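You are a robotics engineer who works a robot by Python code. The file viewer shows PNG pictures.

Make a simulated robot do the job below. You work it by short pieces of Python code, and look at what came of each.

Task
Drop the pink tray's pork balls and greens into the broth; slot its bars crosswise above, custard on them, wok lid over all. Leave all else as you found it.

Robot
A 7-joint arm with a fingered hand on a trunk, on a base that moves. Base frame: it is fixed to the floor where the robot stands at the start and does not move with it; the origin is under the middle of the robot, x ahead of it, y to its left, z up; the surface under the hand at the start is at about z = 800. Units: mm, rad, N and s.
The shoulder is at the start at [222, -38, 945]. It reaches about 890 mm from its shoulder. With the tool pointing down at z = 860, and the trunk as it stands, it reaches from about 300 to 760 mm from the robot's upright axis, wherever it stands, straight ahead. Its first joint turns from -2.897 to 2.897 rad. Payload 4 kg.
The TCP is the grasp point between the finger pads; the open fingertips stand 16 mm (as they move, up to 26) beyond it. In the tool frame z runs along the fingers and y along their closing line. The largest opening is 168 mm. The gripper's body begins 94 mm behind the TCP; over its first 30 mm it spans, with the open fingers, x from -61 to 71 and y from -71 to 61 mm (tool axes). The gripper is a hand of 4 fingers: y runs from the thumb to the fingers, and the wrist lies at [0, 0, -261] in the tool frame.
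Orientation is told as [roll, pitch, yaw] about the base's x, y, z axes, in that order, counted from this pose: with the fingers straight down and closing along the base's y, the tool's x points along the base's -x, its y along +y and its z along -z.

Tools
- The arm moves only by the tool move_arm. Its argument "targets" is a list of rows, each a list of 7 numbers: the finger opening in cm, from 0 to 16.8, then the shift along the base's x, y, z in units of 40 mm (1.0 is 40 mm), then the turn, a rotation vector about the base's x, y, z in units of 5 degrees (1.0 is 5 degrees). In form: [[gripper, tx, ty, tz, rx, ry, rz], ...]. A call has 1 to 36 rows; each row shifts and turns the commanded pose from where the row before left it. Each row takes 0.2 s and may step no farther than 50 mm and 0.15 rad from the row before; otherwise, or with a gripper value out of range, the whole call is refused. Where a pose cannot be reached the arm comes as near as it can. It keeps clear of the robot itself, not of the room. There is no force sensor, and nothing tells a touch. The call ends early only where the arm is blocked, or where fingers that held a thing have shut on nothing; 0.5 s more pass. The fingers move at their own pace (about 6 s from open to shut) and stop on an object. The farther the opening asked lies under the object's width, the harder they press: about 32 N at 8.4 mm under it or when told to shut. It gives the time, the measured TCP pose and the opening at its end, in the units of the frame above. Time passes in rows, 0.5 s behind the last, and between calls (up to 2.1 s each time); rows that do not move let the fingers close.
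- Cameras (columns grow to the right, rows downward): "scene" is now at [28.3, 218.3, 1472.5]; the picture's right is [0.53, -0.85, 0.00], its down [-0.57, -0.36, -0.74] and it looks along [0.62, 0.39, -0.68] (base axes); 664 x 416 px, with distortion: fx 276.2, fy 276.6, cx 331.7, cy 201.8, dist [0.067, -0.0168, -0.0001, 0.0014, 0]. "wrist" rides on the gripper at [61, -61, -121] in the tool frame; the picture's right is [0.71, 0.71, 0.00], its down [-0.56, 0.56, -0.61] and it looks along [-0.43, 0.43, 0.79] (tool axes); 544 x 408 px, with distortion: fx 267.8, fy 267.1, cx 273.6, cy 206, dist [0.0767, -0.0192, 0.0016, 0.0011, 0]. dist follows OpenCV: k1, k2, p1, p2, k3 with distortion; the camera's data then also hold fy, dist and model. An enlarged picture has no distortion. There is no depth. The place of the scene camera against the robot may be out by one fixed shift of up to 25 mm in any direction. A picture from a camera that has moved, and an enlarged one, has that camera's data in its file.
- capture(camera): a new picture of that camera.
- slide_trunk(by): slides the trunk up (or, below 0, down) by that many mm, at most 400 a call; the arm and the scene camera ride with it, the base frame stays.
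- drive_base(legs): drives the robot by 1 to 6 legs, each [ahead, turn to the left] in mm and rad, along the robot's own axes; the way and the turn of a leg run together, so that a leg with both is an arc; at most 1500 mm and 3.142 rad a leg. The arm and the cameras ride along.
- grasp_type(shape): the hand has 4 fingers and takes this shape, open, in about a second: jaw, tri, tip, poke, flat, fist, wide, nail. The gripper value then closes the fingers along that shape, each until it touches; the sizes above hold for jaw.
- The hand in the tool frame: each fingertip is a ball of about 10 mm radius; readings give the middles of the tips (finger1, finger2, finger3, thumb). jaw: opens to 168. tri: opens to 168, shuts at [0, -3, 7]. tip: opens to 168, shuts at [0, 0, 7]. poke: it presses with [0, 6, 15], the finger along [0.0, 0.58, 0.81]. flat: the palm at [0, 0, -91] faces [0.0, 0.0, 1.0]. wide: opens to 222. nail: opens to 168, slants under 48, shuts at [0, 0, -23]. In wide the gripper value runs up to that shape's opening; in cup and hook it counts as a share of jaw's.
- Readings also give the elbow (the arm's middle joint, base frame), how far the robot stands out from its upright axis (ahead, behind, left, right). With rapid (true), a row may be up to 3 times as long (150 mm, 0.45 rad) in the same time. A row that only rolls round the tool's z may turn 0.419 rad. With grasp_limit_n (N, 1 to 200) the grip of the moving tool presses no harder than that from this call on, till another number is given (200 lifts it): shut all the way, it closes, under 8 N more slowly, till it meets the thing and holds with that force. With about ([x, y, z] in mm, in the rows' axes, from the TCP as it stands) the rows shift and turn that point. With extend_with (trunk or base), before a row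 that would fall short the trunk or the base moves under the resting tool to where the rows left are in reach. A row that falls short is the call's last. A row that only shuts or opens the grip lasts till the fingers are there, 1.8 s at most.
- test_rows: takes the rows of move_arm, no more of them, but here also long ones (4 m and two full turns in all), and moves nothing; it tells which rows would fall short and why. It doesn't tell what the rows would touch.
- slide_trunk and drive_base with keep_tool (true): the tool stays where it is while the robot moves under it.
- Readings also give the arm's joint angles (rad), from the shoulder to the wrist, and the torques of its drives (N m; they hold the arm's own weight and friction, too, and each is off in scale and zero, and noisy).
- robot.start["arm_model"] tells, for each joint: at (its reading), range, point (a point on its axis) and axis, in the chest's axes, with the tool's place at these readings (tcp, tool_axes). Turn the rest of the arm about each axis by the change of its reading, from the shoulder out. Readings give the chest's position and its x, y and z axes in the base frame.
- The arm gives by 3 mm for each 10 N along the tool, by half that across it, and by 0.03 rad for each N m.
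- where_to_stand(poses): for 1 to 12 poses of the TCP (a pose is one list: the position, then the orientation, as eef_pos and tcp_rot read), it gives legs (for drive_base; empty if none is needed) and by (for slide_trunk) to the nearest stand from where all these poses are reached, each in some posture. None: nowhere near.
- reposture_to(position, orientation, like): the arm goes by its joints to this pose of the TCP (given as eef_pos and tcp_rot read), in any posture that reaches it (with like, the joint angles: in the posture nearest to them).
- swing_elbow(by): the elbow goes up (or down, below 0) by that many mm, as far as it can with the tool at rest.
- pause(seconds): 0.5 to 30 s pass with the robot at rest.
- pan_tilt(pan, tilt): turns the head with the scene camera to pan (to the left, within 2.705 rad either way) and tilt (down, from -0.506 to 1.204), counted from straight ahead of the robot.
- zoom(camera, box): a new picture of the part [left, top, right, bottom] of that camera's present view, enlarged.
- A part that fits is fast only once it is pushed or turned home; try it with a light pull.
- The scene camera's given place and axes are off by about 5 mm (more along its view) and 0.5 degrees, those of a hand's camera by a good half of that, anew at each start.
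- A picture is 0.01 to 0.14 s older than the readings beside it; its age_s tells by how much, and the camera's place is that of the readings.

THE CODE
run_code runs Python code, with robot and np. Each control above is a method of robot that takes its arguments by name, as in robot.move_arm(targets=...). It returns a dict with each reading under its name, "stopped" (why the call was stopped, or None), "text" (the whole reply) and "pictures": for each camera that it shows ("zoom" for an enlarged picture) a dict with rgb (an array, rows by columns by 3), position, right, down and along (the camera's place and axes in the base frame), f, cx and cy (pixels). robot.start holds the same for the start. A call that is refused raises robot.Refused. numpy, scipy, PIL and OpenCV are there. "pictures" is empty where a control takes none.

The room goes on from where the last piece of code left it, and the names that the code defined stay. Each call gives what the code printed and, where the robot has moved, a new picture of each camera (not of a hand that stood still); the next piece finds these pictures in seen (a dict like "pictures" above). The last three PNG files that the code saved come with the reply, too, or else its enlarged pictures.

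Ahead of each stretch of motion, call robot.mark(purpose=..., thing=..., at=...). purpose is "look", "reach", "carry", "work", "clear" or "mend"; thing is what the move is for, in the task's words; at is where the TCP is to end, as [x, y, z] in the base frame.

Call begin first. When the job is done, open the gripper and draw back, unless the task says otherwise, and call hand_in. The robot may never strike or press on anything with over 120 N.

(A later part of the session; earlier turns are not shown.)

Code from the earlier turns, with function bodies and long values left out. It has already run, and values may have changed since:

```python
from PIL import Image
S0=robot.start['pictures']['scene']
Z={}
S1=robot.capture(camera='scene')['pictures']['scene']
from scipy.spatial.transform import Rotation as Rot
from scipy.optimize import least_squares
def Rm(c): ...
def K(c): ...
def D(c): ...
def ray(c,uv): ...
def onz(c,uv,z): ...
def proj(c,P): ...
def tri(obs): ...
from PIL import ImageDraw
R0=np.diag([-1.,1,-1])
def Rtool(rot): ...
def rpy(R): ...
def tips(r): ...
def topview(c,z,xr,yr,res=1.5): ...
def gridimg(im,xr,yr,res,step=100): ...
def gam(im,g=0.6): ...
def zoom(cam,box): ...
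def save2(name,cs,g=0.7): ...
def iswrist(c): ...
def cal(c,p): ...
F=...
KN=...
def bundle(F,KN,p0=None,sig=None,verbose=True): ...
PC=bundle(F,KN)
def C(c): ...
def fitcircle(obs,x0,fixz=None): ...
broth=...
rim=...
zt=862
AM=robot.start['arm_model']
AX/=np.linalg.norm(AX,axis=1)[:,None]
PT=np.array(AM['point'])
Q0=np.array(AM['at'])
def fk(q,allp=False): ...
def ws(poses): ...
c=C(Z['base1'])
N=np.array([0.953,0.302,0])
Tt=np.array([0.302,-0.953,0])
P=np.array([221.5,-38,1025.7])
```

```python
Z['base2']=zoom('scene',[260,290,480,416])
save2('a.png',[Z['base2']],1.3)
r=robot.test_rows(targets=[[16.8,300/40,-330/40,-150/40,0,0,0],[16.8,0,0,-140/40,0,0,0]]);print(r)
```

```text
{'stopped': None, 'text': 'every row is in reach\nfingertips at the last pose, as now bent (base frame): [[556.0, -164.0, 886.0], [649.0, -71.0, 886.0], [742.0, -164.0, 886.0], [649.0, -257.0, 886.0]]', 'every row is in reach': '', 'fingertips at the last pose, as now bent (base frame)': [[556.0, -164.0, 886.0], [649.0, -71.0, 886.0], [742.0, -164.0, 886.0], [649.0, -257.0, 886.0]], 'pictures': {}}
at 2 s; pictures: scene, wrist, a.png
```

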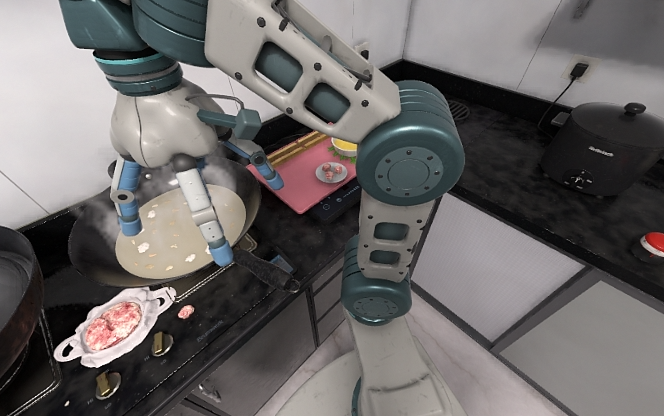

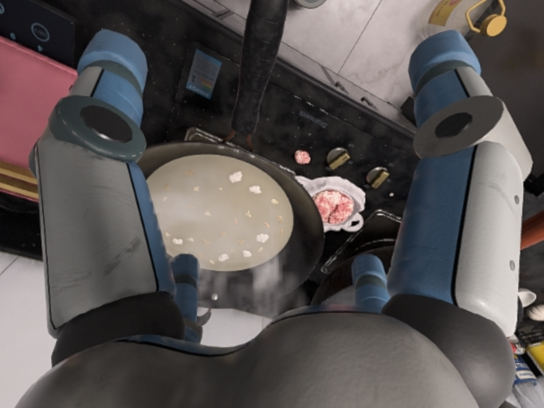

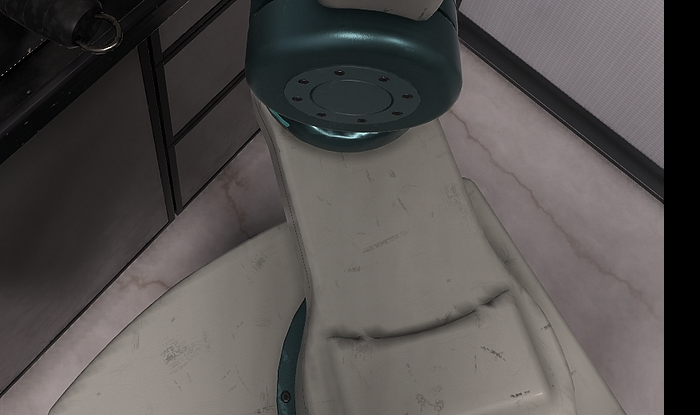

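```python
def nt(n,t,z=0.): return N*n+Tt*t+np.array([0,0,z])
robot.mark(purpose='reach',thing='pork balls on the pink tray',at=[float(v) for v in nt(430,84,1245)])
r=robot.drive_base(legs=[[0,-1.264],[172,0],[120,1.571]]);print(r['text'])
if not r['stopped']:
    r=robot.slide_trunk(by=65);print(r['text'])
```

```text
time_s: 9.9
eef_pos: [431.3, 51.6, 1182.9]
tcp_rot: [0.0, -0.001, 0.299]
opening: 168.0
shape: jaw
fingertips: [[92.6, -0.1, 6.9], [0.1, 92.8, 6.7], [-93.3, -0.5, 6.8], [-0.5, -93.1, 6.6]]
joint angles: [0.232, -1.244, -0.148, 1.281, -0.002, 2.009, -0.557]
joint torques: [0.2, 0.34, -5.35, -5.32, 0.05, 0.06, 0.0]
elbow: [369.0, -186.5, 1292.0]
trunk travel left (down, up): [-509.0, 81.0]
robot x, y, heading: [149.8, -209.8, 0.301]
stands out: [454.0, 259.0, 271.0, 267.0]
chest position: [146.4, -211.0, 1025.0]
chest axes: [[0.9557, 0.2944, -0.0002], [-0.2944, 0.9557, -0.0001], [0.0001, 0.0002, 1.0]]
head pan, tilt: [-0.452, 0.799]
time_s: 11.2
eef_pos: [430.6, 51.4, 1247.1]
tcp_rot: [0.0, -0.001, 0.299]
opening: 168.0
shape: jaw
fingertips: [[92.6, -0.1, 6.9], [0.1, 92.8, 6.7], [-93.3, -0.5, 6.8], [-0.5, -93.1, 6.6]]
joint angles: [0.232, -1.244, -0.148, 1.283, 0.0, 2.007, -0.559]
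joint torques: [-0.49, 0.73, -5.13, -5.77, 0.1, 0.14, -0.01]
elbow: [366.0, -185.4, 1353.9]
trunk travel left (down, up): [-574.0, 16.0]
robot x, y, heading: [149.8, -209.8, 0.301]
stands out: [454.0, 259.0, 271.0, 267.0]
chest position: [145.7, -209.1, 1089.2]
chest axes: [[0.9557, 0.2944, -0.0001], [-0.2944, 0.9557, -0.0002], [0.0001, 0.0002, 1.0]]
head pan, tilt: [-0.452, 0.799]
at 11 s; pictures: scene, wrist
```

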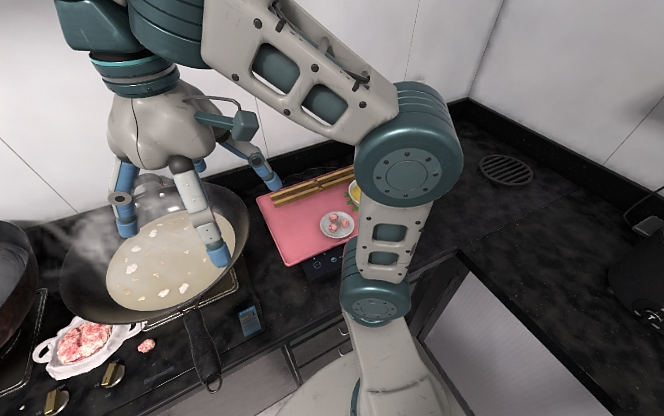

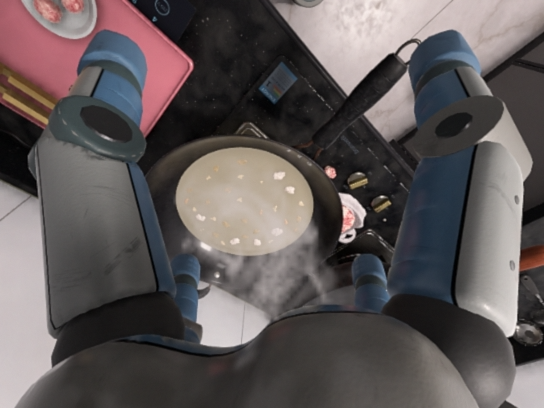

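```python
LAST=r
def zoom(cam,box):
    c=robot.zoom(camera=cam,box=[int(round(b)) for b in box])['pictures']['zoom'];c['heading']=LAST['robot x, y, heading'][2];return c
def cap(cam):
    c=robot.capture(camera=cam)['pictures'][cam];c['heading']=LAST['robot x, y, heading'][2];return c
S2=cap('scene');W2=cap('wrist')
Z['tray2']=zoom('scene',[250,160,370,285])
Z['trayw2']=zoom('wrist',[0,0,210,158])
Z['knob2']=zoom('scene',[30,270,270,416])
Z['knobw2']=zoom('wrist',[240,30,450,230])
Z['wok2']=zoom('scene',[40,170,280,330])
Z['wokw2']=zoom('wrist',[130,125,360,297])
save2('a.png',[Z['tray2'],Z['trayw2']]);save2('b.png',[Z['knob2'],Z['knobw2']]);save2('c.png',[Z['wok2'],Z['wokw2']])
```

```text
at 11 s; pictures: a.png, b.png, c.png
```

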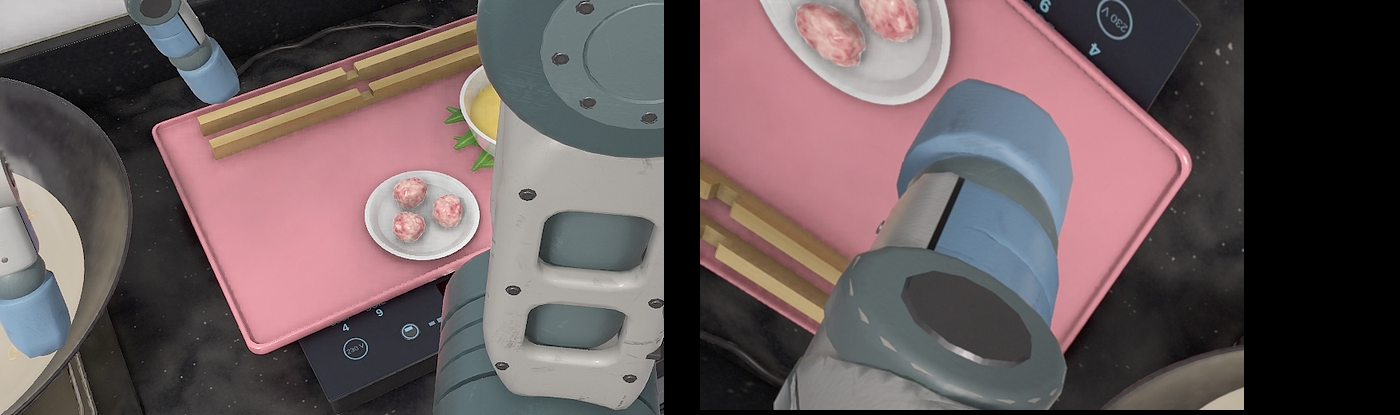

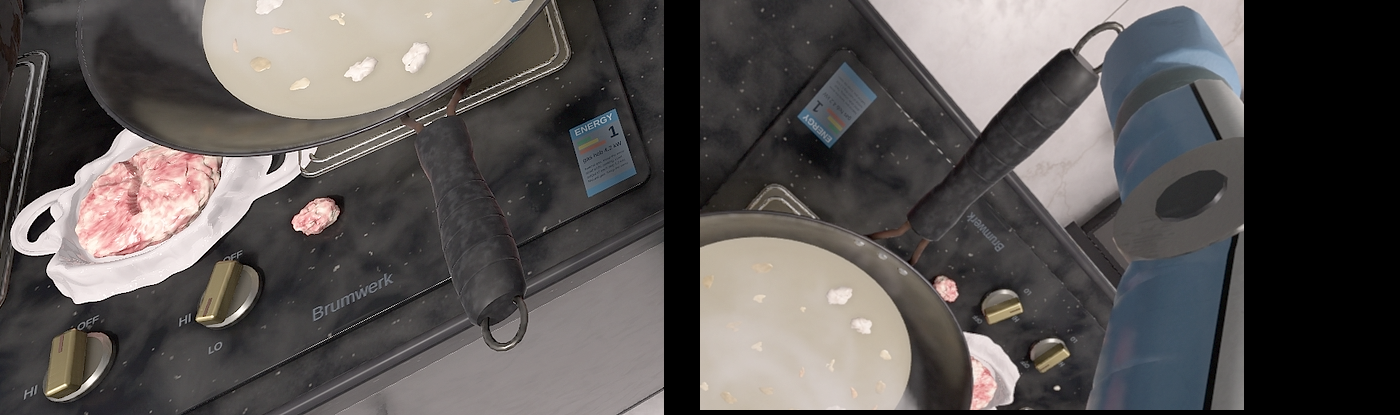

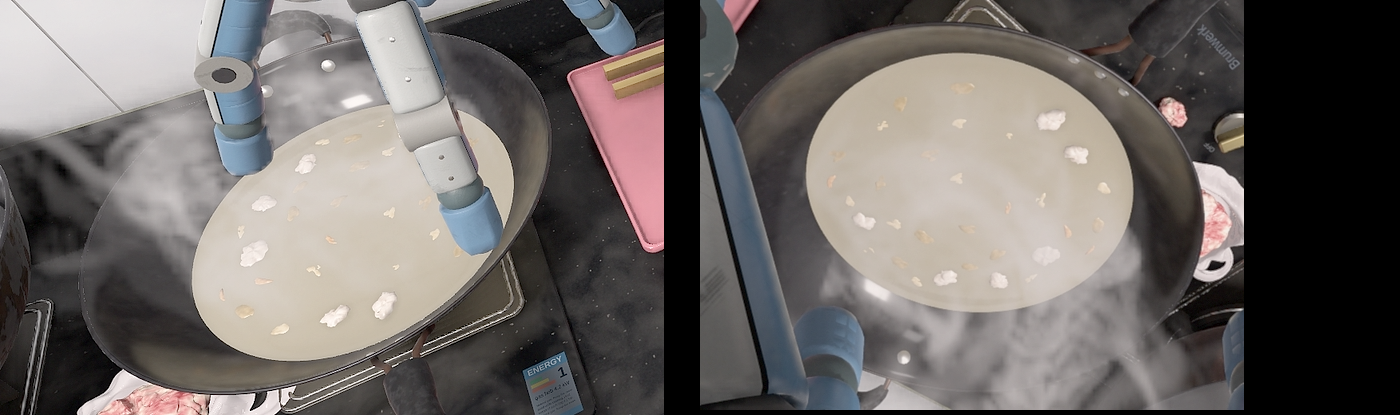

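```python
def add(n,*obs): F.setdefault(n,[]).extend(obs)
add('230',(Z['tray2'],(356,349)),(Z['trayw2'],(415,18)))
add('4',(Z['tray2'],(345.5,327)),(Z['trayw2'],(394.5,48.5)))
add('9',(Z['tray2'],(379.5,312.5)))
add('l1',(Z['knob2'],(615,109)),(Z['knobw2'],(97,115)),(Z['wok2'],(565,352)))
add('l2',(Z['knob2'],(637,174)),(Z['knobw2'],(143,62.5)))
add('l3',(Z['knob2'],(569,130)),(Z['knobw2'],(129,148.5)),(Z['labw0'],(219,234)))
add('l4',(Z['knob2'],(588,197.5)),(Z['knobw2'],(177,96)),(Z['labw0'],(260,107)))
add('lo2',(Z['knob2'],(215,349)))
add('hi2',(Z['knob2'],(185,320)))
add('hi1',(Z['knob2'],(30.5,392.5)))
add('stray',(Z['knob2'],(316,215)),(Z['knobw2'],(246,289)))
add('speck',(Z['knobw2'],(357,387.5)))
add('ba',(Z['wok2'],(384,305)),(Z['wokw2'],(351,120.5)))
add('bb',(Z['wok2'],(335,316)),(Z['wokw2'],(377,155)))
add('bc',(Z['wok2'],(254,253)),(Z['wokw2'],(346,255.5)))
add('bd',(Z['wok2'],(306,164)),(Z['wokw2'],(245.5,279)))
add('be',(Z['wok2'],(264,204)),(Z['wokw2'],(299,281)),(Z['wok0'],(263,173)),(Z['wokw0'],(274,270)))
add('rivL',(Z['wok0'],(294,89)),(Z['wokw0'],(214,350)),(Z['wokw2'],(204,357)))
add('rivR',(Z['wok0'],(346.5,90)),(Z['wok1'],(262,90)),(Z['wok2'],(328,66)))
add('ball1',(Z['tray1b'],(272,258)),(Z['tray2'],(410,191.5)),(Z['trayw2'],(130,35)))
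add('ball2',(Z['tray1b'],(293,312)),(Z['tray2'],(409,226.5)))
add('ball3',(Z['tray1b'],(355,272)),(Z['tray2'],(448,210)))
Z['notch2']=zoom('scene',[292,166,340,196])
Z['endL2']=zoom('scene',[254,184,302,214])
Z['balls2']=zoom('scene',[312,205,364,242])
PC=bundle(F,KN,PC)
```

```text
cost 47.81701857488099 
p [-2.82  6.29  3.12  0.63  0.85 -0.24 13.39  2.37 -9.57 -1.26  3.46  0.3
 -0.66 -0.3   0.2 ] 
sd [1.36 5.65 5.42 0.12 0.1  0.1  1.87 1.47 7.73 1.39 1.25 1.42 0.13 0.13
 0.15]
230 [546.9 -87.8 854. ] [0.3 0.4 0.2 0.6 0.6]
4 [568.2 -81.7 853.6] [0.4 0.7 0.6 0.9]
9 [ 578.1 -110.9  853.9] [0.3 0.3 0.2]
cc [506.8 -63.7 851.3] [0.1 0.1]
l1 [481.1  84.8 811.2] [0.7 1.  0.8 0.7 0.7]
l2 [422.3  64.8 809.5] [0.5 0.4 0.7 0.6]
speck [345.4 528.2 816.4] [0.8 0.9 0.2 0.5 1.1]
lo1 [308.  459.6 818.5] [0.9 0.4 1.9 1.4]
lo2 [339.8 369.6 816.1] [0.2 0.2 0.7 0.8]
hi1 [330.7 491.5 816. ] [0.4 0.2 0.7 0.2]
hi2 [362.5 400.1 814.2] [0.2 0.1 0.3 0.3]
stray [421.4 318.1 824.3] [0.7 1.  0.4 0.8 0.9]
ba [513.9 234.3 891.5] [0.2 0.6 0.6 1. ]
bb [509.2 276.6 891.4] [0.8 1.1 1.  0.4 1.3]
bc [589.9 372.9 891.6] [0.5 0.4 0.7 0.4 0.9]
bd [697.9 354.1 890.4] [0.3 1.1 0.7 0.4 1.5]
l3 [468.6 125.5 809.4] [0.1 0.5 0.5]
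l4 [407.1 103.5 813.5] [0.3 0.2 0.2]
be [649.5 382.5 891.2] [0.4 1.3 0.8 1.4]
rivL [771.6 397.4 934.7] [0.6 1.  0.7]
rivR [800.8 337.8 936.5] [0.8 0.8 0.3]
ball1 [ 690.1 -154.4  872.9] [0.1 0.9 0.9]
ball2 [ 649.2 -146.5  873.9] [0.4 0.4]
ball3 [ 660.9 -183.5  875.3] [0.2 0.2]
[ 1.4 -0.1  3.2 -1.2 -1.3 -1.5 -2.1  0.1 -0.5  0.  -0.3 -0.6]
at 11 s; pictures: 042_zoom.png, 043_zoom.png, 044_zoom.png
```

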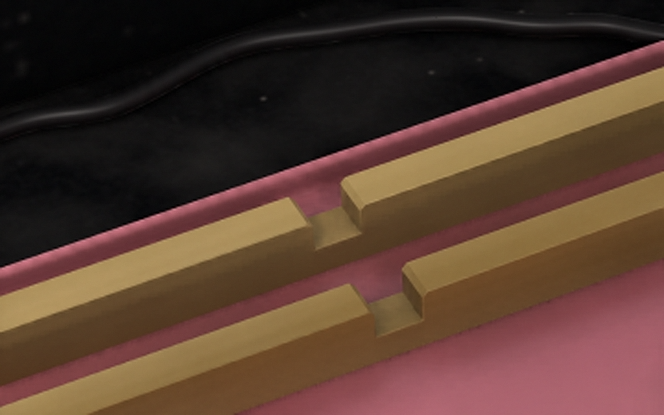

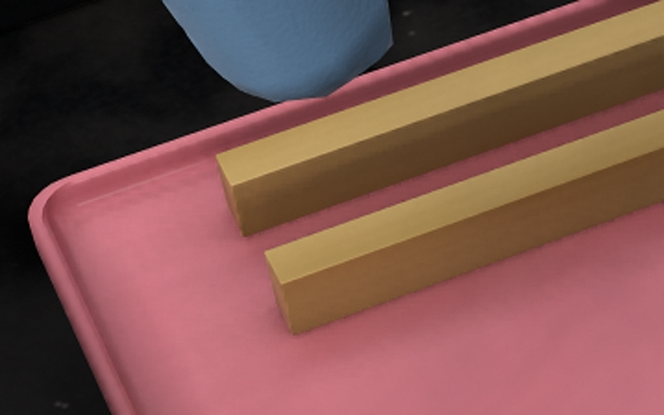

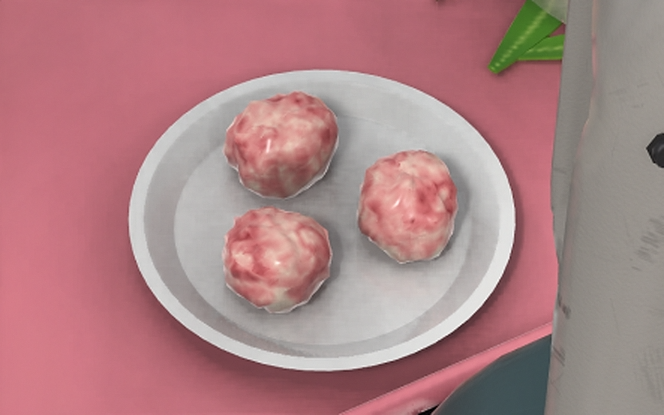

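```python
CMD={'p':np.array(LAST['eef_pos']),'R':Rtool(LAST['tcp_rot']),'g':168.}
def RT(yaw,roll=0.,pitch=0.):
    # yaw about base z, then roll about the hand's own fore axis, pitch about the pinch axis
    return (Rot.from_euler('z',yaw)*Rot.from_euler('x',roll)*Rot.from_euler('y',pitch)).as_matrix()@R0
def plan(wps,v=46.,w=0.14,acc=14.,blend=40.,vend=None,start=None):
    st=start or CMD
    P=[st['p']];Rs=[st['R']];G=[st['g']]
    for wp in wps:
        P.append(np.array(wp[0],float) if wp[0] is not None else P[-1]);Rs.append(wp[1] if len(wp)>1 and wp[1] is not None else Rs[-1]);G.append(wp[2] if len(wp)>2 and wp[2] is not None else G[-1])
    k=v/w
    rv=[Rot.from_matrix(Rs[i+1]@Rs[i].T).as_rotvec() for i in range(len(P)-1)]
    L=np.array([max(np.linalg.norm(P[i+1]-P[i]),k*np.linalg.norm(rv[i]),1e-3) for i in range(len(P)-1)]);S=np.r_[0,np.cumsum(L)]
    def raw(s):
        i=min(max(np.searchsorted(S,s,side='right')-1,0),len(L)-1);f=(s-S[i])/L[i]
        return P[i]+f*(P[i+1]-P[i]),Rot.from_rotvec(f*rv[i]).as_matrix()@Rs[i],G[i+1]
    def at(s):
        p,R,g=raw(s)
        for i in range(1,len(P)-1):
            b=min(blend,L[i-1]/2,L[i]/2)
            if b>0 and abs(s-S[i])<b:
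                u=(s-S[i]+b)/(2*b);p=(1-u)**2*raw(S[i]-b)[0]+2*u*(1-u)*P[i]+u*u*raw(S[i]+b)[0]
        return p,R,g
    dec=vend or acc
    n=1
    while True:
        st_=np.array([min(v,acc*(i+0.7),dec*(n-i-0.3)) for i in range(n)])
        if st_.sum()>=S[-1]: break
        n+=1
    ss=np.cumsum(st_)*S[-1]/st_.sum()
    return [at(min(s,S[-1]-1e-9)) for s in ss]
def torows(poses,start=None):
    st=start or CMD;p0,Rp=st['p'],st['R'];rows=[]
    for p,R,g in poses:
        rows.append([float(g/10)]+[float(x) for x in (p-p0)/40]+[float(x) for x in np.degrees(Rot.from_matrix(R@Rp.T).as_rotvec())/5]);p0,Rp=p,R
    return rows
def shoulder(r):
    A=np.array(r['chest axes']).T
    return fk(r['joint angles'],True)[2]@A.T+r['chest position']
def show(r):
    print('t',r['time_s'],'stopped',r['stopped'],'pos',r['eef_pos'],'rot',r['tcp_rot'],'open',r['opening'],'err',np.array(r['eef_pos'])-CMD['p'])
    print(' q',r['joint angles'],'tq',r['joint torques'],'\n tips',r['fingertips'],'\n shoulder',shoulder(r)[2],'elbow',r['elbow'],'base',r['robot x, y, heading'])
    extra=[l for l in r['text'].split('\n') if l.split(':')[0] not in robot.start]
    if extra: print(' extra',extra)
LOG=[]
def run(poses,quiet=False,**kw):
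    global LAST
    for i in range(0,len(poses),36):
        ch=poses[i:i+36]
        r=robot.move_arm(targets=torows(ch),**kw);LAST=r;LOG.append({k:v for k,v in r.items() if k!='pictures'})
        CMD.update(p=ch[-1][0],R=ch[-1][1],g=ch[-1][2])
        if r['stopped'] or np.linalg.norm(np.array(r['eef_pos'])-CMD['p'])>10:
            show(r);raise RuntimeError('move stopped or fell short')
    if not quiet: show(r)
    return r
def go(wps,limit=None,quiet=False,**kw):
    return run(plan(wps,**kw),quiet=quiet,**({} if limit is None else {'grasp_limit_n':limit}))
def test(wps):
    ps=[];p,R,g=CMD['p'],CMD['R'],CMD['g']
    for wp in wps:
        p=np.array(wp[0],float);R=wp[1] if len(wp)>1 and wp[1] is not None else R;ps.append((p,R,g))
    t=robot.test_rows(targets=torows(ps))['text'];print(t);return t.startswith('every')
def grip(g,limit=None,n=1,quiet=False):
    return run([(CMD['p'],CMD['R'],g)]*n,quiet=quiet,**({} if limit is None else {'grasp_limit_n':limit}))
def mark(purpose,thing,at): robot.mark(purpose=purpose,thing=thing,at=[float(round(x,1)) for x in at])
B3=np.array([661,-183.5,875.])
wp=[(B3+[0,0,125],RT(-1.80),43)]
if test(wp+[(B3+[0,0,7],)]):
    mark('reach','pork ball',B3+[0,0,7])
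    r=robot.grasp_type(shape='tip');show(r)
    go(wp)
```

```text
every row is in reach
fingertips at the last pose, as now bent (base frame): [[682.0, -93.0, 876.0], [751.0, -205.0, 876.0], [640.0, -274.0, 876.0], [570.0, -163.0, 876.0]]
t 12.2 stopped None pos [430.5, 51.3, 1247.4] rot [0.0, -0.001, 0.299] open 168.0 err [-0.1 -0.1  0.3]
 q [0.232, -1.244, -0.148, 1.281, 0.0, 2.009, -0.559] tq [-0.15, 0.32, -5.13, -5.45, 0.04, 0.04, 0.04] 
 tips [[122.1, -0.2, -11.4], [0.1, 92.8, 6.7], [-122.0, -0.5, -11.5], [-0.5, -93.1, 6.6]] 
 shoulder [ 368.6 -180.5 1089.3] elbow [366.0, -185.4, 1353.9] base [149.8, -209.8, 0.301]
t 16.2 stopped None pos [660.3, -184.3, 1000.4] rot [-0.003, 0.002, -1.796] open 43.7 err [-0.7 -0.8  0.4]
 q [0.785, -0.75, 0.047, 1.965, -0.01, 1.131, 0.499] tq [-0.38, -0.28, -8.56, -6.12, 0.11, -0.06, -0.01] 
 tips [[124.6, 0.3, -13.1], [-0.2, 30.6, 6.4], [-123.7, 0.3, -12.5], [-0.2, -30.5, 5.9]] 
 shoulder [ 349.7 -269.9 1090.9] elbow [395.3, -257.1, 1351.5] base [149.8, -209.8, 0.301]
 extra ["joints allow a turn about the tool's z of: [2.793, -3.491]"]
at 16 s; pictures: scene, wrist
```

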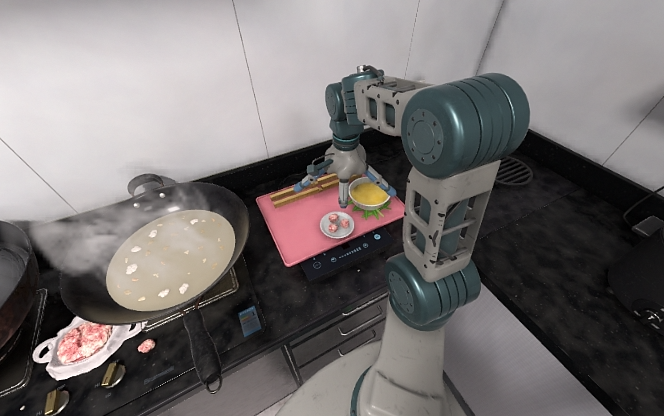

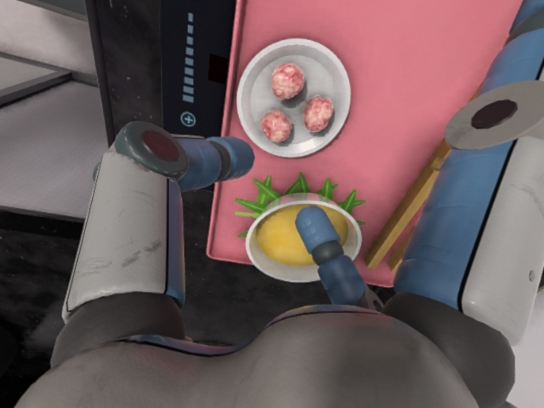

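```python
S3=cap('scene');W3=cap('wrist');R3=LAST
Z['tray3']=zoom('scene',[290,150,420,245])
Z['trayw3']=zoom('wrist',[200,160,390,300])
Z['balls3']=zoom('scene',[310,200,390,270])
Z['ballsw3']=zoom('wrist',[170,30,370,190])
Z['green3']=zoom('scene',[335,172,410,224])
Z['wok3']=zoom('scene',[40,170,280,330])
save2('a.png',[Z['tray3'],Z['trayw3']],.85);save2('b.png',[Z['balls3'],Z['ballsw3']],.85);save2('c.png',[Z['green3'],Z['wok3']],.85)
```

```text
at 16 s; pictures: a.png, b.png, c.png
```

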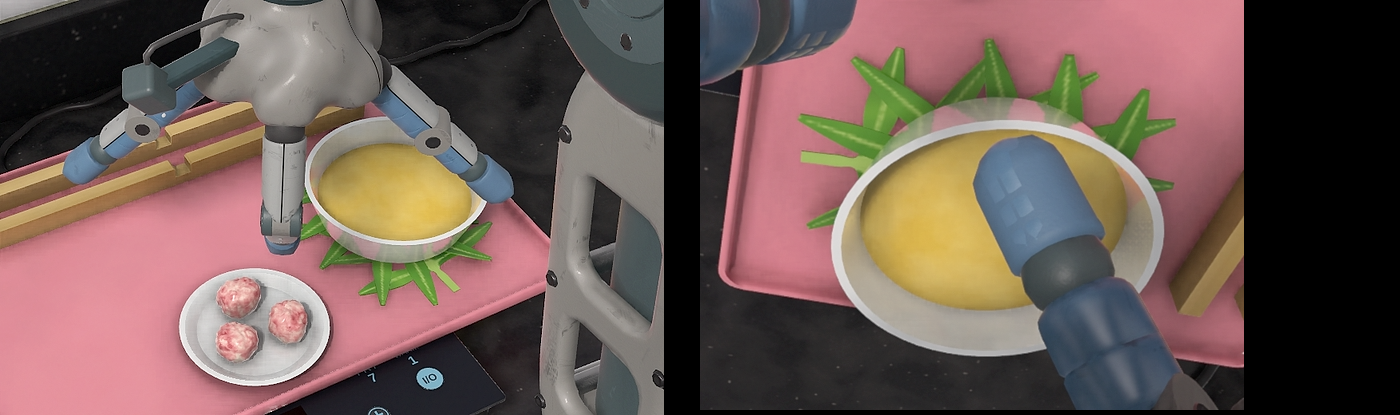

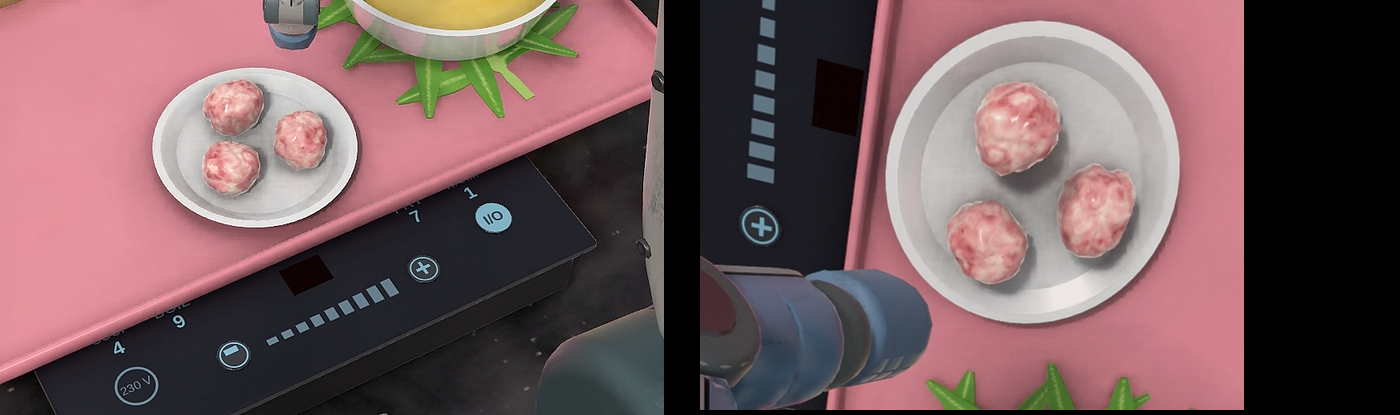

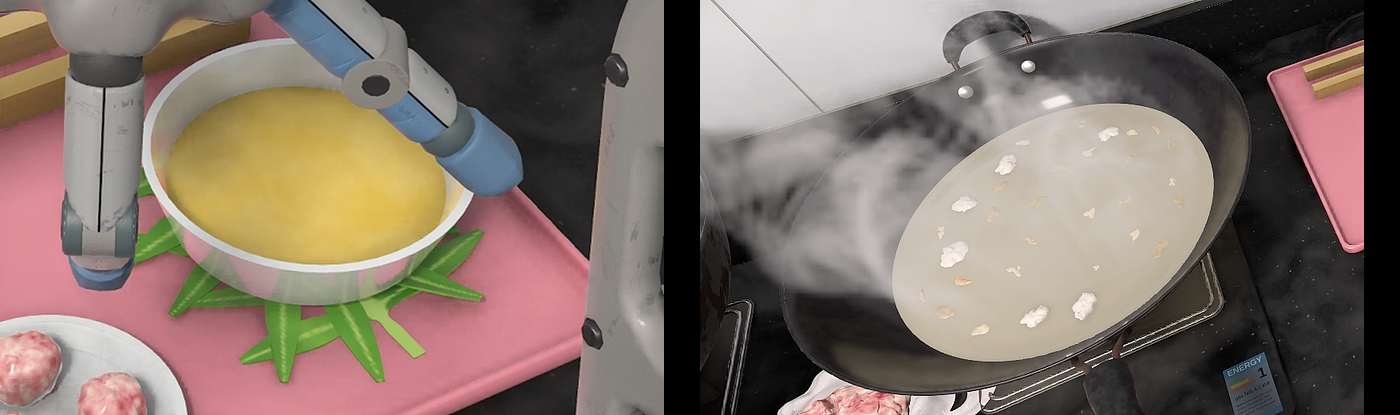

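```python
add('plus',(Z['balls3'],(424,268.5)),(Z['ballsw3'],(60.5,227)))
add('d1',(Z['balls3'],(333.5,278.5)),(Z['ballsw3'],(111.5,126.5)),(Z['cook1'],(575,18)))
add('d2',(Z['balls3'],(293.5,295.5)),(Z['ballsw3'],(118.5,58.5)),(Z['cook1'],(536.5,46.5)))
add('s1',(Z['balls3'],(390,288)),(Z['ballsw3'],(61,174)),(Z['cook1'],(646,14)))
add('230',(Z['balls3'],(136.5,386)))
add('4',(Z['balls3'],(119,348)))
add('9',(Z['balls3'],(179.5,321.5)))
add('ball1',(Z['ballsw3'],(396.5,211)),(Z['balls3'],(233.5,107.5)))
add('ball2',(Z['ballsw3'],(317,128.5)),(Z['balls3'],(231.5,168)))
add('ball3',(Z['ballsw3'],(287.5,242)),(Z['balls3'],(301,140)))
add('stem',(Z['green3'],(420,355)),(Z['trayw3'],(101,157)))
add('lf1',(Z['green3'],(380,380)),(Z['trayw3'],(153,60)),(Z['green1'],(428,367)))
add('lf2',(Z['green3'],(284,381)),(Z['trayw3'],(199,48)),(Z['green1'],(363,355)))
F.pop('lf1');F.pop('lf2')
for a in [(380,380),(284,381),(242,360),(172,313)]:
    print(a,[ (b,tri([(C(Z['green3']),a),(C(Z['trayw3']),b)])) for b in [(100,119),(153,60),(199,48),(290,40)]])
add('rivL',(Z['wok3'],(265,92)))
def vkey(c): return tuple(np.round(c['position'],1))
VP={}
def cal(c,p,v=None):
    c=dict(c);R=Rm(c)
    if iswrist(c): dp=p[9:12];dr=p[12:15];dq=np.zeros(3)
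    else: dp=p[0:3];dr=p[3:6];dq=Rot.from_euler('z',c.get('heading',0.)).apply(p[6:9])
    if v is not None: dq=dq+v[:3];dr=dr+v[3:]
    c['position']=np.array(c['position'])+R.T@dp+dq
    c['right'],c['down'],c['along']=Rot.from_rotvec(np.radians(dr)).as_matrix()@R
    return c
def C(c): return cal(c,PC,VP.get(vkey(c)))
def fproj(c,P):
    Q=np.array([c['right'],c['down'],c['along']])@(P-c['position']);x,y=Q[0]/Q[2],Q[1]/Q[2];k=D(c);r2=x*x+y*y;f=1+k[0]*r2+k[1]*r2*r2
    return np.array([(x*f+2*k[2]*x*y+k[3]*(r2+2*x*x))*c['f']+c['cx'],(y*f+k[2]*(r2+2*y*y)+2*k[3]*x*y)*c.get('fy',c['f'])+c['cy']])
def bundle(showonly=None):
    global PC,VP
    names=list(F);keys=sorted({vkey(c) for n in names for c,_ in F[n]}|{vkey(c) for c,_,_ in KN});nv=len(keys)
    X0=np.array([tri([(C(c),uv) for c,uv in F[n]])[0] for n in names])
    sig=np.array([4,4,7]+[.5]*3+[12]*3+[2.,2.,3.5]+[.3]*3);sv=np.tile([.6,.6,.6,.1,.1,.1],nv)
    cams={id(c):c for n in names for c,_ in F[n]};cams.update({id(c):c for c,_,_ in KN});ki={i:keys.index(vkey(c)) for i,c in cams.items()}
    memo={}
    def res(v):
        p=v[:15];V=v[15:15+6*nv];X=v[15+6*nv:].reshape(-1,3);out=[p/sig,V/sv];V=V.reshape(-1,6);cc={}
        for i,c in cams.items():
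            key=(i,p.tobytes(),V[ki[i]].tobytes())
            if key not in memo: memo[key]=cal(c,p,V[ki[i]])
            cc[i]=memo[key]
        for n,P in zip(names,X):
            for c,uv in F[n]: out.append((fproj(cc[id(c)],P)-uv)/np.hypot(0.7,c['f']*(0.5 if n.startswith(('b','stray')) else 0.2)/np.linalg.norm(P-c['position'])))
        for c,uv,P in KN:
            d=np.linalg.norm(P-c['position']); out.append((fproj(cc[id(c)],P)-uv)*d/c['f']/2.0)
        return np.concatenate(out)
    s=least_squares(res,np.r_[PC,np.concatenate([VP.get(k,np.zeros(6)) for k in keys]),X0.ravel()],max_nfev=15)
    PC=s.x[:15];VP={k:v for k,v in zip(keys,s.x[15:15+6*nv].reshape(-1,6))}
    cov=np.linalg.inv(s.jac.T@s.jac)
    with np.printoptions(precision=2):
        print('cost',s.cost,'\np',PC,'\nsd',np.sqrt(np.diag(cov))[:15])
        for k in keys: print(np.array(k),VP[k])
    for n in names:
        P,e=tri([(C(c),uv) for c,uv in F[n]])
        if showonly is None or n in showonly or e.max()>1.2: print(n,P,e)
    print(s.fun[-2*len(KN):]*2)
def PF(n): return tri([(C(c),uv) for c,uv in F[n]])[0]
bundle()
def overlay(c,pts,rad=10,g=.85):
    I=Image.fromarray(gam(c['rgb'],g));d=ImageDraw.Draw(I);cc=C(c)
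    for P in pts:
        a=P-cc['position'];a/=np.linalg.norm(a);e1=np.cross(a,[0,0,1.]);e1/=np.linalg.norm(e1);e2=np.cross(a,e1)
        uv=proj(cc,[P+rad*(np.cos(t)*e1+np.sin(t)*e2) for t in np.linspace(0,2*np.pi,30)]);d.line([tuple(x) for x in uv],fill=(255,0,0))
    return dict(c,rgb=np.array(I))
save2('a.png',[overlay(Z['tray3'],tips(R3)),overlay(zoom('wrist',[180,100,400,300]),tips(R3))],1)
```

```text
(380, 380) [((100, 119), (array([ 672.8, -293.6,  863.8]), array([5.2, 5.2]))), ((153, 60), (array([ 694.5, -294.6,  822.8]), array([8.2, 8.2]))), ((199, 48), (array([ 722. , -302.3,  784.7]), array([12.8, 12.8]))), ((290, 40), (array([ 804.9, -328.4,  676.2]), array([21.1, 21.1])))]
(284, 381) [((100, 119), (array([ 656.6, -254.9,  903.4]), array([15.8, 15.8]))), ((153, 60), (array([ 677.4, -257.4,  863.9]), array([5.2, 5.2]))), ((199, 48), (array([ 701.5, -263.5,  830.5]), array([2., 2.]))), ((290, 40), (array([ 773.7, -284.1,  736. ]), array([3.1, 3.1])))]
(242, 360) [((100, 119), (array([ 650.1, -236.9,  927.6]), array([16.9, 16.9]))), ((153, 60), (array([ 668.8, -238.8,  892.7]), array([7.7, 7.7]))), ((199, 48), (array([ 689.9, -243.6,  863.9]), array([4.9, 4.9]))), ((290, 40), (array([ 751.9, -259.6,  784.5]), array([0.9, 0.9])))]
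(172, 313) [((100, 119), (array([ 640.3, -208.1,  968.7]), array([17., 17.]))), ((153, 60), (array([ 655.1, -209.1,  942. ]), array([9.8, 9.8]))), ((199, 48), (array([ 671.2, -211.9,  921. ]), array([7.8, 7.8]))), ((290, 40), (array([ 716.9, -221.5,  865.2]), array([5., 5.])))]
cost 53.56948340529719 
p [ -2.2    0.9    2.29   0.61   0.33  -0.48   7.99   5.66 -11.18  -0.98
  -0.28  -0.95  -0.53   0.21  -0.1 ] 
sd [1.43 3.31 3.54 0.13 0.13 0.14 1.96 1.65 4.78 1.06 1.12 1.26 0.15 0.16
 0.15]
[  28.3  218.3 1472.5] [-0.03 -0.01 -0.16  0.13 -0.03 -0.04]
[  30.5  119.3 1466.9] [ 0.34  0.41 -0.22  0.    0.09 -0.01]
[ 139.8  -87.8 1532.2] [-0.11 -0.14  0.23 -0.06 -0.03  0.04]
[ 139.9  -87.3 1531.4] [-0.05 -0.32  0.12 -0.05 -0.02 -0.  ]
[ 288.   102.6 1302.6] [ 0.5   0.34  0.51  0.09  0.06 -0.02]
[ 390.7  -25.5 1368.5] [ 0.09 -0.14 -0.37 -0.08 -0.02  0.05]
[ 614.1 -114.4 1122. ] [-0.15  0.56 -0.13 -0.07 -0.01 -0.04]
230 [547.1 -93.9 851.3] [0.2 0.1 0.4 0.1 0.1 0.3]
4 [568.7 -88.  851. ] [0.3 0.3 0.6 0.4 0.3]
9 [ 579.3 -118.   850.2] [0.2 0.1 0.2 0.2]
cc [507.1 -69.4 848. ] [0.1 0.1]
l1 [483.2  80.6 806.5] [0.3 0.9 0.7 0.7 0.5]
l2 [423.6  61.  804.5] [0.2 0.4 0.4 0.5]
speck [350.7 531.8 807.9] [0.7 0.3 0.  0.5 0.1]
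lo1 [312.6 463.  809.6] [1.  0.4 2.  1.4]
lo2 [344.  371.2 807.5] [0.1 0.2 0.6 0.6]
hi1 [336.2 495.5 806.6] [0.3 0.2 0.6 0.2]
hi2 [367.4 402.1 805.3] [0.1 0.1 0.4 0.4]
stray [425.6 317.6 817.3] [0.4 0.7 0.6 1.2 0.4]
ba [517.6 231.4 886.9] [0.4 0.7 0.2 0.4]
bb [513.6 274.6 886.3] [0.8 1.1 1.  0.1 0.6]
bc [596.  371.2 886.5] [0.5 0.6 0.3 0.4 0.4]
bd [704.7 351.  885.9] [0.3 0.5 0.2 0.3 0.7]
l3 [470.5 121.4 806. ] [0.2 0.4 0.3]
l4 [408.6 100.  809.4] [0.3 0.2 0.2]
be [655.9 379.9 886.8] [0.7 0.3 0.2 0.8]
rivL [778.3 393.5 931.8] [0.3 1.  0.5 0.3]
rivR [809.8 334.2 931.5] [0.8 0.5 0.4]
ball1 [ 690.9 -162.1  870.1] [0.2 0.3 0.3 0.  0.7]
ball2 [ 651.7 -154.6  869.6] [0.3 0.3 0.3 0.3]
ball3 [ 663.7 -192.3  870.3] [0.3 0.2 0.2 0.5]
plus [ 589.3 -239.6  851.7] [0. 0.]
d1 [ 591.5 -195.3  850.9] [0.3 0.3 0.2]
d2 [ 584.7 -174.6  850.7] [0.3 0.1 0.4]
s1 [ 582.1 -221.   850.2] [0.1 0.1 0.2]
stem [ 682.8 -319.5  856.1] [0.1 0.1]
[ 1.7  0.6  2.4 -0.2 -1.9 -1.7 -4.2  0.5  0.4 -0.5 -3.3 -2.2]
at 16 s; pictures: a.png
```

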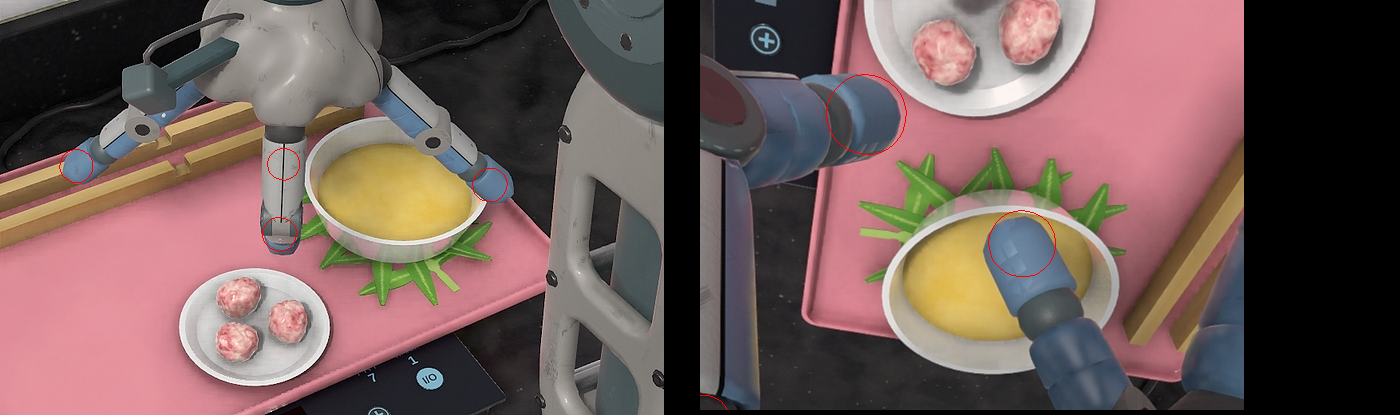

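```python
add('lf1',(Z['green3'],(380,380)),(Z['trayw3'],(100,119)))
add('lf2',(Z['green3'],(284,381)),(Z['trayw3'],(153,60)))
add('lf3',(Z['green3'],(242,360)),(Z['trayw3'],(199,48)))
add('lf4',(Z['green3'],(172,313)),(Z['trayw3'],(290,40)))
Z['tipw3']=zoom('wrist',[180,100,400,300])
T=tips(R3)
KN+= [(Z['tray3'],(80,166),T[0]),(Z['tray3'],(495,186),T[2]),(Z['tray3'],(282.5,238),T[3]),(Z['tipw3'],(160,113),T[3]),(Z['tipw3'],(317,247),T[1])]
ST=np.zeros(3)
def cal(c,p,v=None,st=None):
    c=dict(c);R=Rm(c)
    if iswrist(c): dp=p[9:12];dr=p[12:15];dq=np.zeros(3)
    else: dp=p[0:3];dr=p[3:6];dq=Rot.from_euler('z',c.get('heading',0.)).apply(p[6:9])
    if v is not None: dq=dq+v[:3];dr=dr+v[3:]
    pos=np.array(c['position'])+R.T@dp+dq
    R=Rot.from_rotvec(np.radians(dr)).as_matrix()@R
    if 'heading' not in c and st is not None:
        A=Rot.from_euler('z',st[2],degrees=True).as_matrix();pos=A@pos+[st[0],st[1],0];R=R@A.T
    c['position']=pos;c['right'],c['down'],c['along']=R
    return c
def C(c): return cal(c,PC,VP.get(vkey(c)),ST)
def bundle(showonly=None):
    global PC,VP,ST
    names=list(F);keys=sorted({vkey(c) for n in names for c,_ in F[n]}|{vkey(c) for c,_,_ in KN});nv=len(keys)
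    X0=np.array([tri([(C(c),uv) for c,uv in F[n]])[0] for n in names])
    sig=np.array([4,4,7]+[.5]*3+[12]*3+[2.,2.,3.5]+[.3]*3+[6,6,.6]);sv=np.tile([.6,.6,.6,.1,.1,.1],nv)
    cams={id(c):c for n in names for c,_ in F[n]};cams.update({id(c):c for c,_,_ in KN});ki={i:keys.index(vkey(c)) for i,c in cams.items()}
    memo={}
    def res(v):
        p=v[:18];V=v[18:18+6*nv];X=v[18+6*nv:].reshape(-1,3);out=[p/sig,V/sv];V=V.reshape(-1,6);cc={}
        for i,c in cams.items():
            key=(i,p.tobytes(),V[ki[i]].tobytes())
            if key not in memo: memo[key]=cal(c,p,V[ki[i]],p[15:])
            cc[i]=memo[key]
        for n,P in zip(names,X):
            for c,uv in F[n]: out.append((fproj(cc[id(c)],P)-uv)/np.hypot(0.7,c['f']*(0.5 if n.startswith(('b','stray','lf')) else 0.2)/np.linalg.norm(P-c['position'])))
        for c,uv,P in KN:
            d=np.linalg.norm(P-c['position']); out.append((fproj(cc[id(c)],P)-uv)*d/c['f']/1.5)
        return np.concatenate(out)
    s=least_squares(res,np.r_[PC,ST,np.concatenate([VP.get(k,np.zeros(6)) for k in keys]),X0.ravel()],max_nfev=15)
    PC=s.x[:15];ST=s.x[15:18];VP={k:v for k,v in zip(keys,s.x[18:18+6*nv].reshape(-1,6))}
    cov=np.linalg.inv(s.jac.T@s.jac)
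    with np.printoptions(precision=2):
        print('cost',s.cost,'dof',len(s.fun)-len(s.x),'\np',PC,ST,'\nsd',np.sqrt(np.diag(cov))[:18])
        for k in keys: print(np.array(k),VP[k])
    for n in names:
        P,e=tri([(C(c),uv) for c,uv in F[n]])
        if showonly is None or n in showonly or e.max()>1.2: print(n,P,e)
    print(s.fun[-2*len(KN):]*1.5)
bundle()
```

```text
cost 56.586846340172286 dof 167 
p [ -3.27   1.87   0.32   0.52   0.38  -0.45   9.89   3.7  -14.    -0.33
  -0.99  -0.61  -0.5    0.22  -0.02] [ 2.06  1.89 -0.1 ] 
sd [1.38 3.31 3.53 0.12 0.11 0.12 1.82 1.59 4.77 0.93 0.93 1.03 0.13 0.15
 0.12 0.95 1.09 0.1 ]
[  28.3  218.3 1472.5] [-0.05 -0.04 -0.26  0.13 -0.02 -0.  ]
[  30.5  119.3 1466.9] [-0.13  0.16 -0.04  0.02  0.05  0.02]
[ 139.8  -87.8 1532.2] [ 0.09 -0.02  0.24 -0.08  0.    0.04]
[ 139.9  -87.3 1531.4] [ 0.14 -0.03  0.02 -0.06 -0.01 -0.07]
[ 288.   102.6 1302.6] [ 0.21 -0.1   0.58  0.03  0.04  0.01]
[ 390.7  -25.5 1368.5] [ 0.57  0.24 -0.65 -0.02  0.02  0.07]
[ 614.1 -114.4 1122. ] [ 0.15  0.84  0.04 -0.07 -0.04 -0.08]
230 [547.8 -92.9 852.1] [0.3 0.1 0.5 0.1 0.1 0.3]
4 [569.3 -87.  851.9] [0.3 0.3 0.6 0.5 0.3]
9 [ 579.9 -117.   851.1] [0.2 0.1 0.2 0.2]
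cc [507.7 -68.3 849.2] [0.1 0.1]
l1 [484.   81.  807.7] [0.3 0.9 0.6 0.7 0.6]
l2 [424.7  61.4 805.6] [0.3 0.4 0.4 0.4]
speck [351.9 529.6 810. ] [0.7 0.3 0.2 0.5 0.3]
lo1 [314.  461.5 811.3] [1.  0.4 2.  1.4]
lo2 [345.3 370.2 809.3] [0.1 0.2 0.6 0.7]
hi1 [337.4 493.6 808.5] [0.4 0.1 0.7 0.3]
hi2 [368.5 400.8 807.2] [0.1 0.1 0.3 0.3]
stray [426.4 316.8 819.1] [0.4 0.6 0.6 1.1 0.4]
ba [517.9 231.1 888.3] [0.3 0.5 0.2 0.3]
bb [513.8 274.  887.8] [0.8 0.9 1.  0.2 0.6]
bc [595.7 370.  888.2] [0.5 0.6 0.3 0.4 0.4]
bd [703.9 349.9 887.8] [0.3 0.5 0.5 0.1 1. ]
l3 [471.4 121.7 807.1] [0.3 0.4 0.3]
l4 [409.7 100.3 810.3] [0.2 0.2 0.1]
be [655.3 378.7 888.7] [0.6 0.5 0.3 0.7]
rivL [776.6 392.1 933.8] [0.3 0.6 0.3 0.4]
rivR [808.6 333.2 933.1] [0.8 0.8 0.2]
ball1 [ 691.2 -160.9  871. ] [0.1 0.2 0.3 0.  0.7]
ball2 [ 652.2 -153.5  870.3] [0.3 0.3 0.2 0.2]
ball3 [ 664.1 -191.1  871.1] [0.3 0.1 0.2 0.4]
plus [ 590.2 -238.2  852.3] [0. 0.]
d1 [ 592.3 -194.2  851.5] [0.3 0.4 0.2]
d2 [ 585.5 -173.5  851.4] [0.4 0.1 0.4]
s1 [ 582.9 -219.8  850.8] [0.1 0.2 0.1]
stem [ 683.4 -317.7  857. ] [0.2 0.2]
lf1 [ 673.4 -299.   857.5] [0.2 0.2]
lf2 [ 678.1 -261.7  858.3] [0. 0.]
lf3 [ 690.9 -247.8  858.3] [0.3 0.3]
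lf4 [ 718.7 -225.6  859.2] [0.3 0.3]
[ 0.9  0.5  2.3  0.3 -0.9 -0.9 -2.8  0.6  0.3  0.4 -2.1 -1.6 -1.2  0.3
 -1.4 -0.2 -0.5 -1.9  0.7  1.1  0.4 -0.4]
at 16 s; pictures: 058_zoom.png
```

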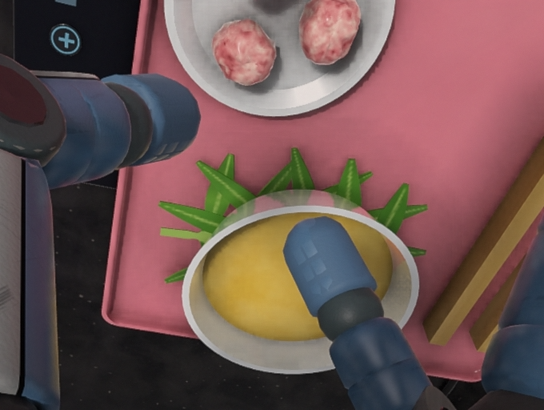

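```python
def refit(obs): return [(C(c),p) for c,p in obs]
brothO=[(Z['wok0'],broth[0][1]),(Z['wokw0'],broth[1][1]),(Z['wok1'],broth[2][1]),(Z['wok3'],[(192,275),(205,228),(260,160),(330,117),(410,103),(480,120),(513,180),(500,240),(400,335),(300,361),(220,335)]),(Z['wokw2'],[(107,175),(125,115),(180,70),(260,53),(350,75),(412,125),(434,190),(405,262),(350,300),(280,312)])]
rimO=[(Z['wok0'],rim[0][1]),(Z['wokw0'],rim[1][1]),(Z['wok1'],rim[2][1]),(Z['wok3'],[(80,290),(100,350),(160,385),(230,391),(330,377),(450,310),(530,205),(551,130),(520,65),(420,33)]),(Z['wokw2'],[(250,22),(150,38),(70,84),(370,45),(460,110),(503,210)])]
print('broth',fitcircle(refit(brothO),[620,250,890,150]),'rim',fitcircle(refit(rimO),[620,250,950,200]))
print('saucer',fitcircle(refit([(Z['ballsw3'],[(186,175),(333,21),(480,170),(335,324),(228,68),(437,62),(230,282),(440,275)]),(Z['balls2'],[(128,218),(322,69),(516,220),(325,371)])]),[660,-160,868,50]))
cusO=[(Z['trayw3'],[(131,245),(160,180),(230,132),(310,119),(400,143),(450,187),(464,235),(430,305),(370,343),(290,356),(200,338),(148,295)]),(Z['green3'],[(142,145),(160,92),(210,56),(280,38),(160,200),(220,252),(320,274),(410,256),(465,213)]),(Z['green1'],[(134,60),(141,27),(150,108),(200,155),(280,190),(370,202),(445,197)])]
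print('custard',fitcircle(refit(cusO),[760,-290,900,66]))
B1,B2,B3=PF('ball1'),PF('ball2'),PF('ball3')
mark('reach','pork ball',B3+[0,0,7])
go([(B3+[0.3,0.3,50],RT(-1.80),43),(B3+[0.3,0.3,6.5],)],vend=7)
Z['g1']=zoom('wrist',[180,80,400,260])
```

```text
broth (array([626.1, 275.4, 889.2, 153.4]), np.float64(1.5568377188429954)) rim (array([627.1, 276.3, 950.7, 206.4]), np.float64(1.766404110767101))
saucer (array([ 669.2, -168.4,  865.5,   52.2]), np.float64(0.416933956890332))
custard (array([ 764.9, -290.7,  895.2,   68. ]), np.float64(0.5593405331163953))
t 18.1 stopped None pos [665.3, -190.9, 878.7] rot [0.006, 0.002, -1.801] open 43.3 err [ 0.9 -0.1  1.1]
 q [0.789, -0.737, 0.288, 2.133, 0.0, 0.714, 0.478] tq [0.79, 0.79, -8.26, -3.75, 0.44, -0.06, 0.03] 
 tips [[124.6, 0.3, -13.1], [-0.1, 26.3, 5.3], [-123.7, 0.3, -12.5], [0.8, -30.1, 6.6]] 
 shoulder [ 348.9 -270.2 1091.1] elbow [457.6, -243.8, 1332.4] base [149.8, -209.8, 0.301]
 extra ["joints allow a turn about the tool's z of: [2.793, -3.491]"]
at 18 s; pictures: scene, wrist, 060_zoom.png
```

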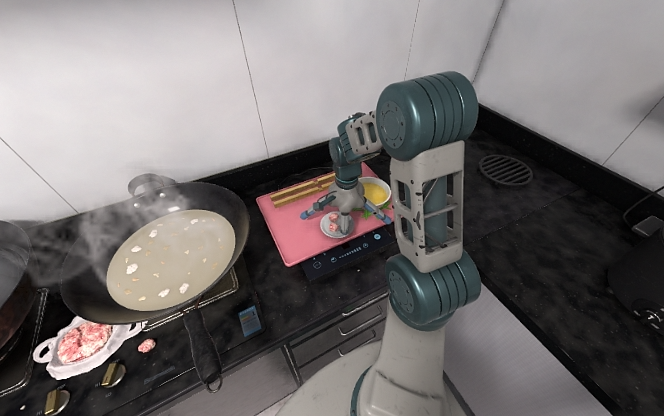

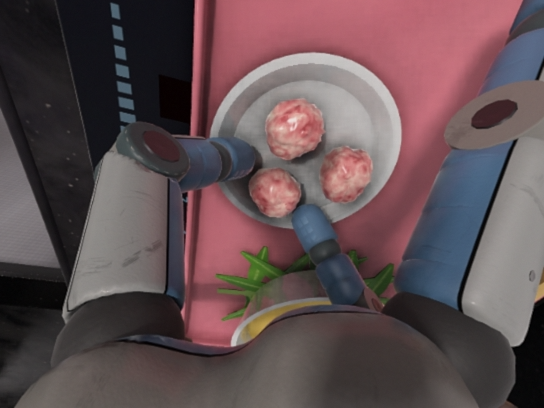

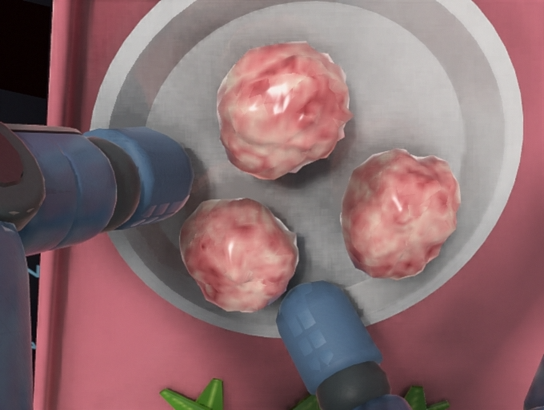

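```python
def intool(P,r=None):
    r=r or LAST;return Rtool(r['tcp_rot']).T@(P-np.array(r['eef_pos']))
Z['g1s']=zoom('scene',[310,200,390,250])
for n,uv,B in [('3',(239,254),B3),('2',(283,110),B2),('1',(400,214),B1)]:
    P=onz(C(Z['g1']),uv,871);print(n,P,P-B,intool(P))
r=grip(0,limit=6,n=2)
Z['g1b']=zoom('wrist',[180,80,400,260])
```

```text
3 [ 668.7 -193.1  871. ] [ 4.6 -2.  -0.1] [-1.4  3.7  7.7]
2 [ 656.8 -155.9  871. ] [ 4.6 -2.4  0.7] [ 32.2 -16.3   7.7]
1 [ 695.8 -162.6  871. ] [ 4.7 -1.6  0. ] [34.5 23.2  7.9]
t 19.9 stopped None pos [664.6, -191.2, 879.5] rot [0.002, 0.002, -1.804] open 27.8 err [ 0.2 -0.4  1.9]
 q [0.789, -0.735, 0.291, 2.131, -0.002, 0.719, 0.478] tq [-0.18, 0.45, -8.42, -4.54, 0.14, -0.35, 0.02] 
 tips [[110.3, 0.2, -2.9], [-0.4, 20.2, 5.7], [-111.2, 0.4, -1.3], [0.1, -22.2, 5.8]] 
 shoulder [ 349.  -270.4 1091. ] elbow [456.6, -245.1, 1330.9] base [149.8, -209.8, 0.301]
 extra ["joints allow a turn about the tool's z of: [2.793, -3.491]"]
at 20 s; pictures: scene, wrist, 062_zoom.png, 064_zoom.png
```

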